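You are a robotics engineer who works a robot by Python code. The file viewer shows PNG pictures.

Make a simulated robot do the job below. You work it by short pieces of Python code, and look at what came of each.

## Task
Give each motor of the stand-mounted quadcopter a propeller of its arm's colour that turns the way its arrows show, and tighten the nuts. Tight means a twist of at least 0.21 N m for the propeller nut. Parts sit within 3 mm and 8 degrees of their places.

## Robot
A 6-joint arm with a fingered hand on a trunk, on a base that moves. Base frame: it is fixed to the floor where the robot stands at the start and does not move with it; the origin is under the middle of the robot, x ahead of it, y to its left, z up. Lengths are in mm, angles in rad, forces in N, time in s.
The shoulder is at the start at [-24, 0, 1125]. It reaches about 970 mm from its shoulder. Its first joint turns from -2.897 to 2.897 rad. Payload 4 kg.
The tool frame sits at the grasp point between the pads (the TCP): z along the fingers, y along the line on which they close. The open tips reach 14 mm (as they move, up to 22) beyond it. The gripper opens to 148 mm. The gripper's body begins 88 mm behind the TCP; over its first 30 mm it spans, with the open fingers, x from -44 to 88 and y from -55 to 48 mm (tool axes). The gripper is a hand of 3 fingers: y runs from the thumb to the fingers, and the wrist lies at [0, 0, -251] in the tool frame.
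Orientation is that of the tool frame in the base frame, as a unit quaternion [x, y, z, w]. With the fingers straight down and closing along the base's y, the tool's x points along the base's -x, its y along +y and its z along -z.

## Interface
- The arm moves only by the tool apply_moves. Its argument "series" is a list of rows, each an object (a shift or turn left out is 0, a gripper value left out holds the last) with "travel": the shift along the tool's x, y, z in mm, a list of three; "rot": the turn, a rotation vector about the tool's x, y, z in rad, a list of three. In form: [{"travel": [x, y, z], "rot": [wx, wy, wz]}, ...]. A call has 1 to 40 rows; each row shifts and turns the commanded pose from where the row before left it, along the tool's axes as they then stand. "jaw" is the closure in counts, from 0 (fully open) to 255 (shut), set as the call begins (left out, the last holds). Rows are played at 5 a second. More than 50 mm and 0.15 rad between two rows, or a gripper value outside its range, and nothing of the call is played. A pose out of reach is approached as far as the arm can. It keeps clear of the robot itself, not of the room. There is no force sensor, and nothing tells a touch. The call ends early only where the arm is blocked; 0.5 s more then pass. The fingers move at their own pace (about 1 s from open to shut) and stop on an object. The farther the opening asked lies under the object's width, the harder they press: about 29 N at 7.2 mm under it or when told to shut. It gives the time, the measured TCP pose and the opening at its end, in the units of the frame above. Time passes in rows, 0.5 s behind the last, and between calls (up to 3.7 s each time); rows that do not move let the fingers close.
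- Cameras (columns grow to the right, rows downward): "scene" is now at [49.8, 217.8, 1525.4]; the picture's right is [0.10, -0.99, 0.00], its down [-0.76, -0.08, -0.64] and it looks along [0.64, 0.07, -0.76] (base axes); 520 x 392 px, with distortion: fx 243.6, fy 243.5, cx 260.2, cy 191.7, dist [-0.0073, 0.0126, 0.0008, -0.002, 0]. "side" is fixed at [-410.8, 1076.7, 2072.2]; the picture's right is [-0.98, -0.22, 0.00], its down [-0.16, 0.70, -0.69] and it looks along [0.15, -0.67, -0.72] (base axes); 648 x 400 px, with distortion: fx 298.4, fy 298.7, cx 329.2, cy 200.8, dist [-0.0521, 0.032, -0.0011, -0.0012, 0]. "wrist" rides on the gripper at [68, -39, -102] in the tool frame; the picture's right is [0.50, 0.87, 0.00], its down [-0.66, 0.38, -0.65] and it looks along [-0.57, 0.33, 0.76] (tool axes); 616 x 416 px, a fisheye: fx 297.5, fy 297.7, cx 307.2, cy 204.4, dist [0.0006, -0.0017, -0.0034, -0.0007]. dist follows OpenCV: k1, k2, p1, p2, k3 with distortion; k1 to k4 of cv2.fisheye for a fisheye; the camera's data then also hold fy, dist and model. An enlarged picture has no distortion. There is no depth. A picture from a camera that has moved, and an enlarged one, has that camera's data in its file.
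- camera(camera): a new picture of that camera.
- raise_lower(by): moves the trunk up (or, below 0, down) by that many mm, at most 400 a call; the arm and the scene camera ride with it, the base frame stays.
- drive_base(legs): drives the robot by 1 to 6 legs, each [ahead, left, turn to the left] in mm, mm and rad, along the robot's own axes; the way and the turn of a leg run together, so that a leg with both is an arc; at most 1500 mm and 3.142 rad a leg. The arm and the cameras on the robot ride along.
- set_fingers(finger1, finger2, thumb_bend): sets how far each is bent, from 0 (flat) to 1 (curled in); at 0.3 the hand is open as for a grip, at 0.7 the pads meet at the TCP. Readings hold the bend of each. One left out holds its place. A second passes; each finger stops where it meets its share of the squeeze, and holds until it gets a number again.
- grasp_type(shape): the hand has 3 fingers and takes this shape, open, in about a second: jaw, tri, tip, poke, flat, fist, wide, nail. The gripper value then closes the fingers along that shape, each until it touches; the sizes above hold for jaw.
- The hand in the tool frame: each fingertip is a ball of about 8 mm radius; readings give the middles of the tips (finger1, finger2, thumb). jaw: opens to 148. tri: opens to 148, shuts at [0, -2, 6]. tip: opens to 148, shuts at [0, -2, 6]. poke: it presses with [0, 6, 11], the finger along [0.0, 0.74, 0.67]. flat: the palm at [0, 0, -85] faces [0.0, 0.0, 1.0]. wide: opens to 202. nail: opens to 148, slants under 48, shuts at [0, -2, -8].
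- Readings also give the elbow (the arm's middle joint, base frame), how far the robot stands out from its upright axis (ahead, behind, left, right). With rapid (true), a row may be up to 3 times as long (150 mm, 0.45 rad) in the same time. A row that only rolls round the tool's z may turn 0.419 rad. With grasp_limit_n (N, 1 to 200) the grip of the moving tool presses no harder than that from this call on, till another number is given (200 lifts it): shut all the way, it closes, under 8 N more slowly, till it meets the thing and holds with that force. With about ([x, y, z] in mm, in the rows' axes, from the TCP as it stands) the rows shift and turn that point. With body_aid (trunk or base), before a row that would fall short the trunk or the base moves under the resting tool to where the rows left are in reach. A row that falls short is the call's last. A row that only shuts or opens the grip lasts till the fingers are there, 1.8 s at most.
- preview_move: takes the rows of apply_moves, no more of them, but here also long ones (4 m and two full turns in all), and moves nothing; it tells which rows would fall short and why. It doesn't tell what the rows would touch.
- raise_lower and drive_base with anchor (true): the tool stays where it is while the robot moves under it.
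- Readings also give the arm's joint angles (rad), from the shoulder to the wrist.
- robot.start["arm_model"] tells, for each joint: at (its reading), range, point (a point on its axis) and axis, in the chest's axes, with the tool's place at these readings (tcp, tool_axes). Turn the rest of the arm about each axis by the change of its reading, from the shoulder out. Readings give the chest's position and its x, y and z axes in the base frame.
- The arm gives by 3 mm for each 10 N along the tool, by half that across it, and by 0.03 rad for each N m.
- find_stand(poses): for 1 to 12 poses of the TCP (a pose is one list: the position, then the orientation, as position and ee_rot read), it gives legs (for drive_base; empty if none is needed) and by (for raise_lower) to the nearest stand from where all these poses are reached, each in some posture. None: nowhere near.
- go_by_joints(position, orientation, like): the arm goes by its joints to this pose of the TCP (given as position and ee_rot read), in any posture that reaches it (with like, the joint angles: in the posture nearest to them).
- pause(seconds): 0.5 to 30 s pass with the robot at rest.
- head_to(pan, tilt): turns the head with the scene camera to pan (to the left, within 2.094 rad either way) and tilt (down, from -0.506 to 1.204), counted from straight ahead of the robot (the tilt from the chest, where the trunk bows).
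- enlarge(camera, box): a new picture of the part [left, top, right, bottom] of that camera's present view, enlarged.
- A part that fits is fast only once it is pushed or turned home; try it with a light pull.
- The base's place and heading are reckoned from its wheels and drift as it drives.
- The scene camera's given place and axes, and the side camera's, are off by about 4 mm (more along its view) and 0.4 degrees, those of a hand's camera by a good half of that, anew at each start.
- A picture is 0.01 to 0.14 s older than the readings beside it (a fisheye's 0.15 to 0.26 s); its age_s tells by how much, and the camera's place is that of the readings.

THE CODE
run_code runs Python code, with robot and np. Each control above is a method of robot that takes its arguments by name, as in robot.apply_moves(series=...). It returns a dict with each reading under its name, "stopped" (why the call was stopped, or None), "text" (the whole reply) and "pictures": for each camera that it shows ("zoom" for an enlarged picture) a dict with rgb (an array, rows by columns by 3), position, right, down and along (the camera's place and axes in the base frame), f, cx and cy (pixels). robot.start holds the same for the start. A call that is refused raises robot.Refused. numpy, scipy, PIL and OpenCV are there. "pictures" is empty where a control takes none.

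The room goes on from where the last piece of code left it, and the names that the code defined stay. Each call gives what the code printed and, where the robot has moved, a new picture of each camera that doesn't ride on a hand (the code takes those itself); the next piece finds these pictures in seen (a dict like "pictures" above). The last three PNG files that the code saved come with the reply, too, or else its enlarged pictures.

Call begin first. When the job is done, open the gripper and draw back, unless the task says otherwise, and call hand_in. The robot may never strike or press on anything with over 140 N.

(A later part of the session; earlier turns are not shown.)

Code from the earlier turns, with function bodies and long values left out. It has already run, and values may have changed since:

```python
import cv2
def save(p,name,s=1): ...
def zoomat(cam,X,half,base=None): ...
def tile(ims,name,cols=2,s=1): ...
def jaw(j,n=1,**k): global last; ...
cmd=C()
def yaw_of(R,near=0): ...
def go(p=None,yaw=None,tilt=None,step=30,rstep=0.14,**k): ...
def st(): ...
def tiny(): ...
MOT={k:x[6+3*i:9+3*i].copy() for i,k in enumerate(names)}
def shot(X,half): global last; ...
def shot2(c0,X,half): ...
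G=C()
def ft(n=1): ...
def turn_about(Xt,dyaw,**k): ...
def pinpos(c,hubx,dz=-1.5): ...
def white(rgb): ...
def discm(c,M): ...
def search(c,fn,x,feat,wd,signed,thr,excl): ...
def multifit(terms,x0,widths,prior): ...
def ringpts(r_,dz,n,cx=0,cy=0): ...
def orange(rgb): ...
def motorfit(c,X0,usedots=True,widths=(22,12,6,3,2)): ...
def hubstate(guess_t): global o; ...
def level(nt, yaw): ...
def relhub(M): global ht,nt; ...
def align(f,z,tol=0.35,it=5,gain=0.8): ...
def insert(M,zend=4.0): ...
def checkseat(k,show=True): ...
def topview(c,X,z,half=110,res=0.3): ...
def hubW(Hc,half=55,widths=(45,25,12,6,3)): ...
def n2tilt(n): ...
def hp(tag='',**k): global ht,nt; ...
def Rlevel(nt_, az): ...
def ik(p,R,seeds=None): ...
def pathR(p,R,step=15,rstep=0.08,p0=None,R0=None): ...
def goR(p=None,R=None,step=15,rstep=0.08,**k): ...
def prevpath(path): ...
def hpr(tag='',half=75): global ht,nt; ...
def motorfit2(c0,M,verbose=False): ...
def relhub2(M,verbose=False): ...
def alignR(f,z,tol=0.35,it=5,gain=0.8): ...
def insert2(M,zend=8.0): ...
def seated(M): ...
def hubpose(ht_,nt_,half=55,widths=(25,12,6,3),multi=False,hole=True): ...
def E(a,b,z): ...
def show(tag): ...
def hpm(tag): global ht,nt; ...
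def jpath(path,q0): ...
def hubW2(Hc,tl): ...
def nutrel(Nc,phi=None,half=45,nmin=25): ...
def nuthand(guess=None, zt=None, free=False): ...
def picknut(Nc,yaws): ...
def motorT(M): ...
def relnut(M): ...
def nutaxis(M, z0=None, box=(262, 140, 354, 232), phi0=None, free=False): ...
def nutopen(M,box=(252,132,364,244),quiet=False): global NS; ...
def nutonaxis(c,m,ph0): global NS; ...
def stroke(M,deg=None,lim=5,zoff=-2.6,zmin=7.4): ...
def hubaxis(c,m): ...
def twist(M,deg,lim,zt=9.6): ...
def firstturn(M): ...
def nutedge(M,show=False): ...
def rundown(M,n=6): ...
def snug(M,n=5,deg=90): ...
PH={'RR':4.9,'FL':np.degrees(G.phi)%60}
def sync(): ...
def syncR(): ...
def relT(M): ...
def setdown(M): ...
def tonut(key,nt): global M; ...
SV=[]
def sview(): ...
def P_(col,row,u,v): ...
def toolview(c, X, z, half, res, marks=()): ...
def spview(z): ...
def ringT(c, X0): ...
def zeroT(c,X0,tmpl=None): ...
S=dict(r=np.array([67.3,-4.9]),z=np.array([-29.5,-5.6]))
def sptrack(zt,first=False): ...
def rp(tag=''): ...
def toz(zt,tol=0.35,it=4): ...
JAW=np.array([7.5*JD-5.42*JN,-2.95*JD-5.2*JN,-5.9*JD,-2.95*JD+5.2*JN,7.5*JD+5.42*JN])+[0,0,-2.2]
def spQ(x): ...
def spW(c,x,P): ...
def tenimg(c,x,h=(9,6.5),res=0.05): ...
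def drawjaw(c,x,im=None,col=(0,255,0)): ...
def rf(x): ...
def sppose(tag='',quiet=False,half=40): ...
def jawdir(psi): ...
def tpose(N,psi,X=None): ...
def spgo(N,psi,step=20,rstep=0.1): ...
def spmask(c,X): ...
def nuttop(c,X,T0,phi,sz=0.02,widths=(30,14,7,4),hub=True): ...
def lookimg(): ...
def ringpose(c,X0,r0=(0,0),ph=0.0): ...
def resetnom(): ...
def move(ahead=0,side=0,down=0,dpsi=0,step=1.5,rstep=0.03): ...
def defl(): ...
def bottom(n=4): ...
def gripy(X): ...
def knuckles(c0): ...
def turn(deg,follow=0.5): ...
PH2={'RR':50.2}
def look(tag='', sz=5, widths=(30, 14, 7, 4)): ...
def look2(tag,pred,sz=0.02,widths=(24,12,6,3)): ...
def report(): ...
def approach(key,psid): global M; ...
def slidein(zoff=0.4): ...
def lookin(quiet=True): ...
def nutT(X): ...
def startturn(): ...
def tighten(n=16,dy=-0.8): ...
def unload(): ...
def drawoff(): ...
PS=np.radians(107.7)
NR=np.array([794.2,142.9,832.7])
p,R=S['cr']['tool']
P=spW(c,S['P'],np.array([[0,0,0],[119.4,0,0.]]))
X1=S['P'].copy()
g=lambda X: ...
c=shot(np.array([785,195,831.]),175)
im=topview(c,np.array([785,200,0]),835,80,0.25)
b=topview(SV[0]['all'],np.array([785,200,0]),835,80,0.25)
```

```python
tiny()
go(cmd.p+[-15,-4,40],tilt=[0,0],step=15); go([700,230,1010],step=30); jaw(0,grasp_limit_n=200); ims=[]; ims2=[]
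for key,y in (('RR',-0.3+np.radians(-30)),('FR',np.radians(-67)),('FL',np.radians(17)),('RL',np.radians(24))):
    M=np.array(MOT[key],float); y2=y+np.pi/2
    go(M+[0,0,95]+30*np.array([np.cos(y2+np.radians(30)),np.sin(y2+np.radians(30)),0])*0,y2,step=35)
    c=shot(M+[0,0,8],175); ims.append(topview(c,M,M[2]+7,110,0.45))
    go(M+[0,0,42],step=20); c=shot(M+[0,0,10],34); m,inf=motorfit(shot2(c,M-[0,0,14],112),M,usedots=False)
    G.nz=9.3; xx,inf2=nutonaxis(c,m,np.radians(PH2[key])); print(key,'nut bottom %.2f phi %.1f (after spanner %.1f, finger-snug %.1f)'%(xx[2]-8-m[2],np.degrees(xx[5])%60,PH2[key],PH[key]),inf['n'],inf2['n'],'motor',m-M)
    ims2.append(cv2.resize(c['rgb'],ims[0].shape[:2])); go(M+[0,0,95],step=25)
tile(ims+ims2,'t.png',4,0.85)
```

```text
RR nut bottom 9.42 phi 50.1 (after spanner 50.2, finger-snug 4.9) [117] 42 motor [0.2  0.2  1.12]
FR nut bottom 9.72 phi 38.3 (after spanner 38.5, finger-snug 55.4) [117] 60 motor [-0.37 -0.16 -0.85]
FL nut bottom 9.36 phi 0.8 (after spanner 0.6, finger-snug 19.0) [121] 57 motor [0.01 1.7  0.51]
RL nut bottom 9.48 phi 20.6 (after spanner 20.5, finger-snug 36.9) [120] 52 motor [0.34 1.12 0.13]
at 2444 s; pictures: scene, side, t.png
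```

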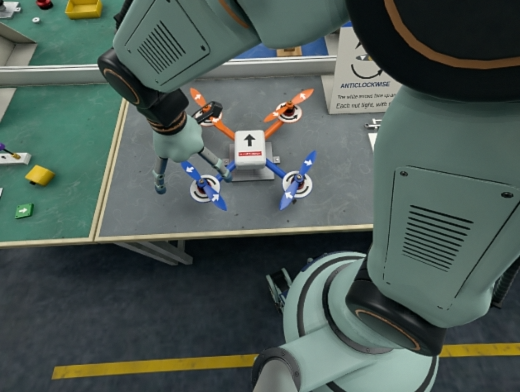

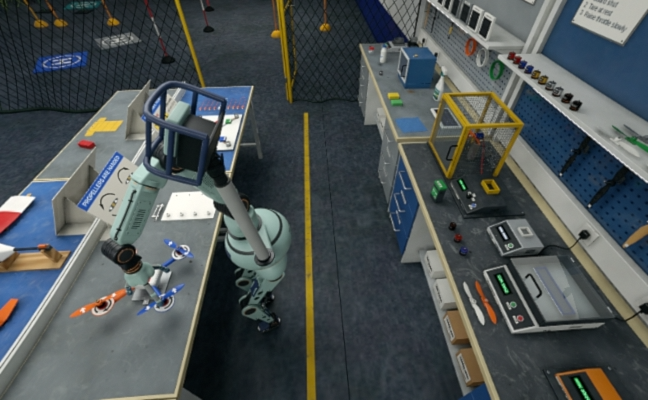

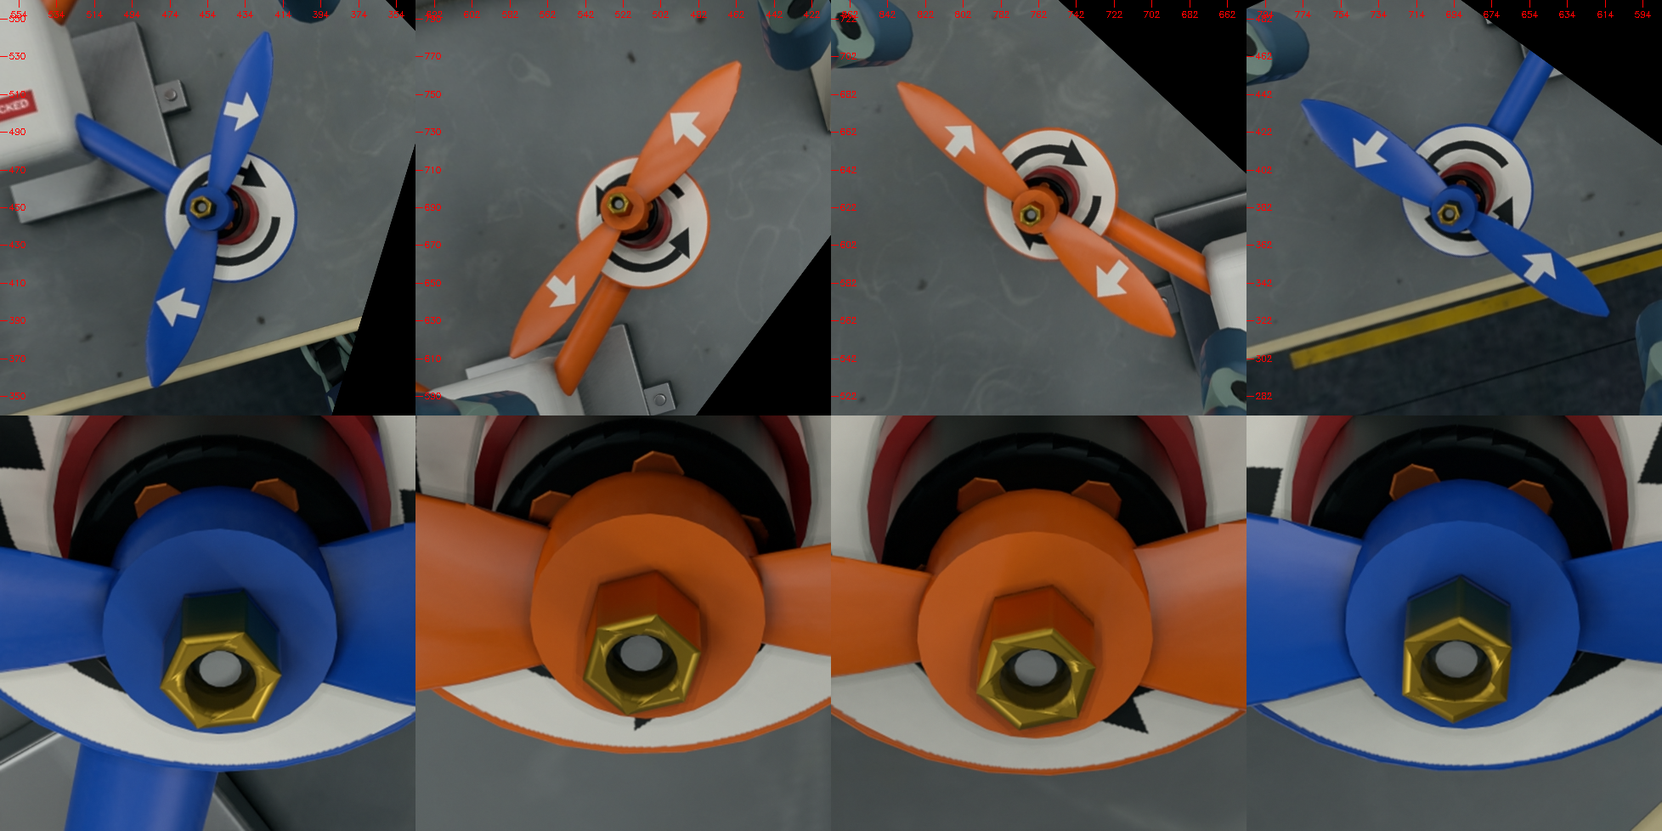

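```python
tiny()
go(cmd.p+[0,0,60],step=25); go([540,420,1110],0.5,step=35); go([520,170,1120],-0.6,step=35); robot.pause(seconds=2); st()
save(zoomat('scene',np.array([600,480,880.]),170)['rgb'],'t.png',2)
```

```text
p [ 518.3  171.  1120. ] yaw -0.600 err [-1.7  1.   0. ] mrad [0.  0.  5.2] open 147.6 q6 -1.492 chest z 1128.4
at 2451 s; pictures: scene, side, t.png
```

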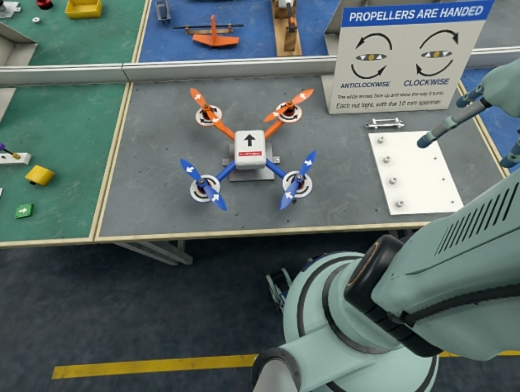

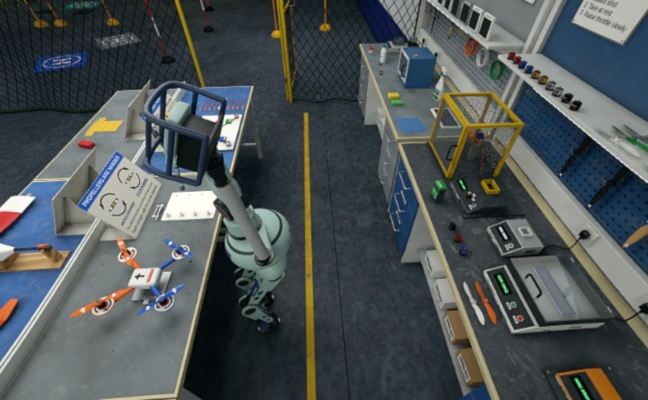

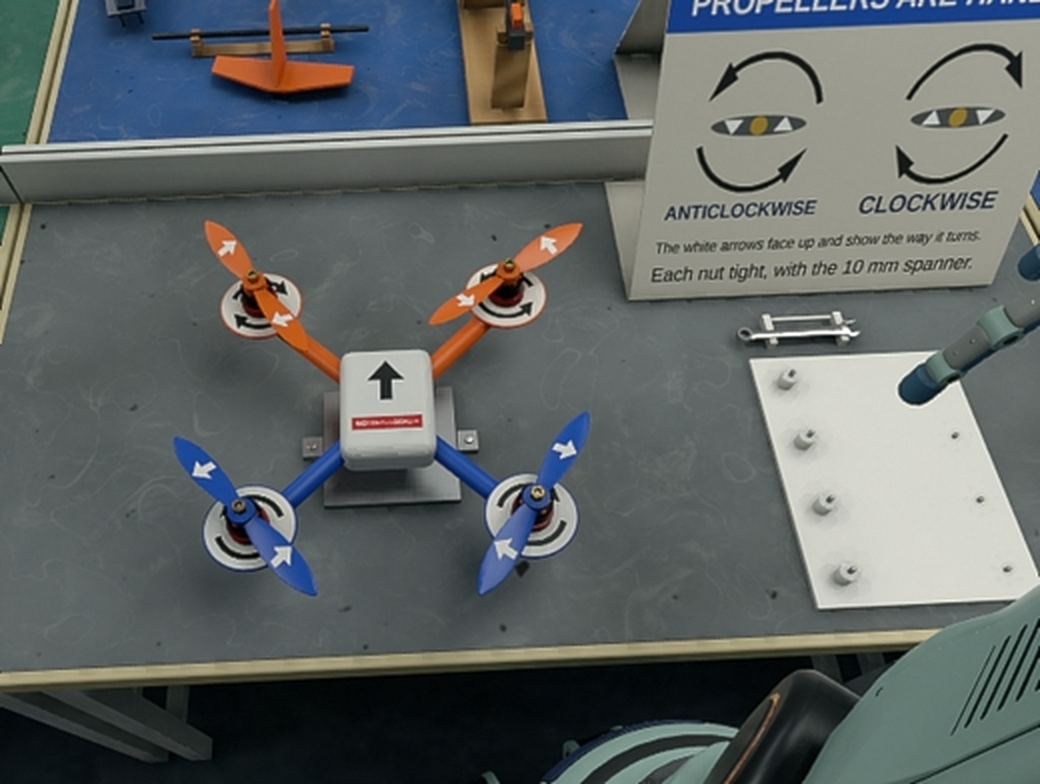

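Request:
hand_in()

```text
Handed in.
```

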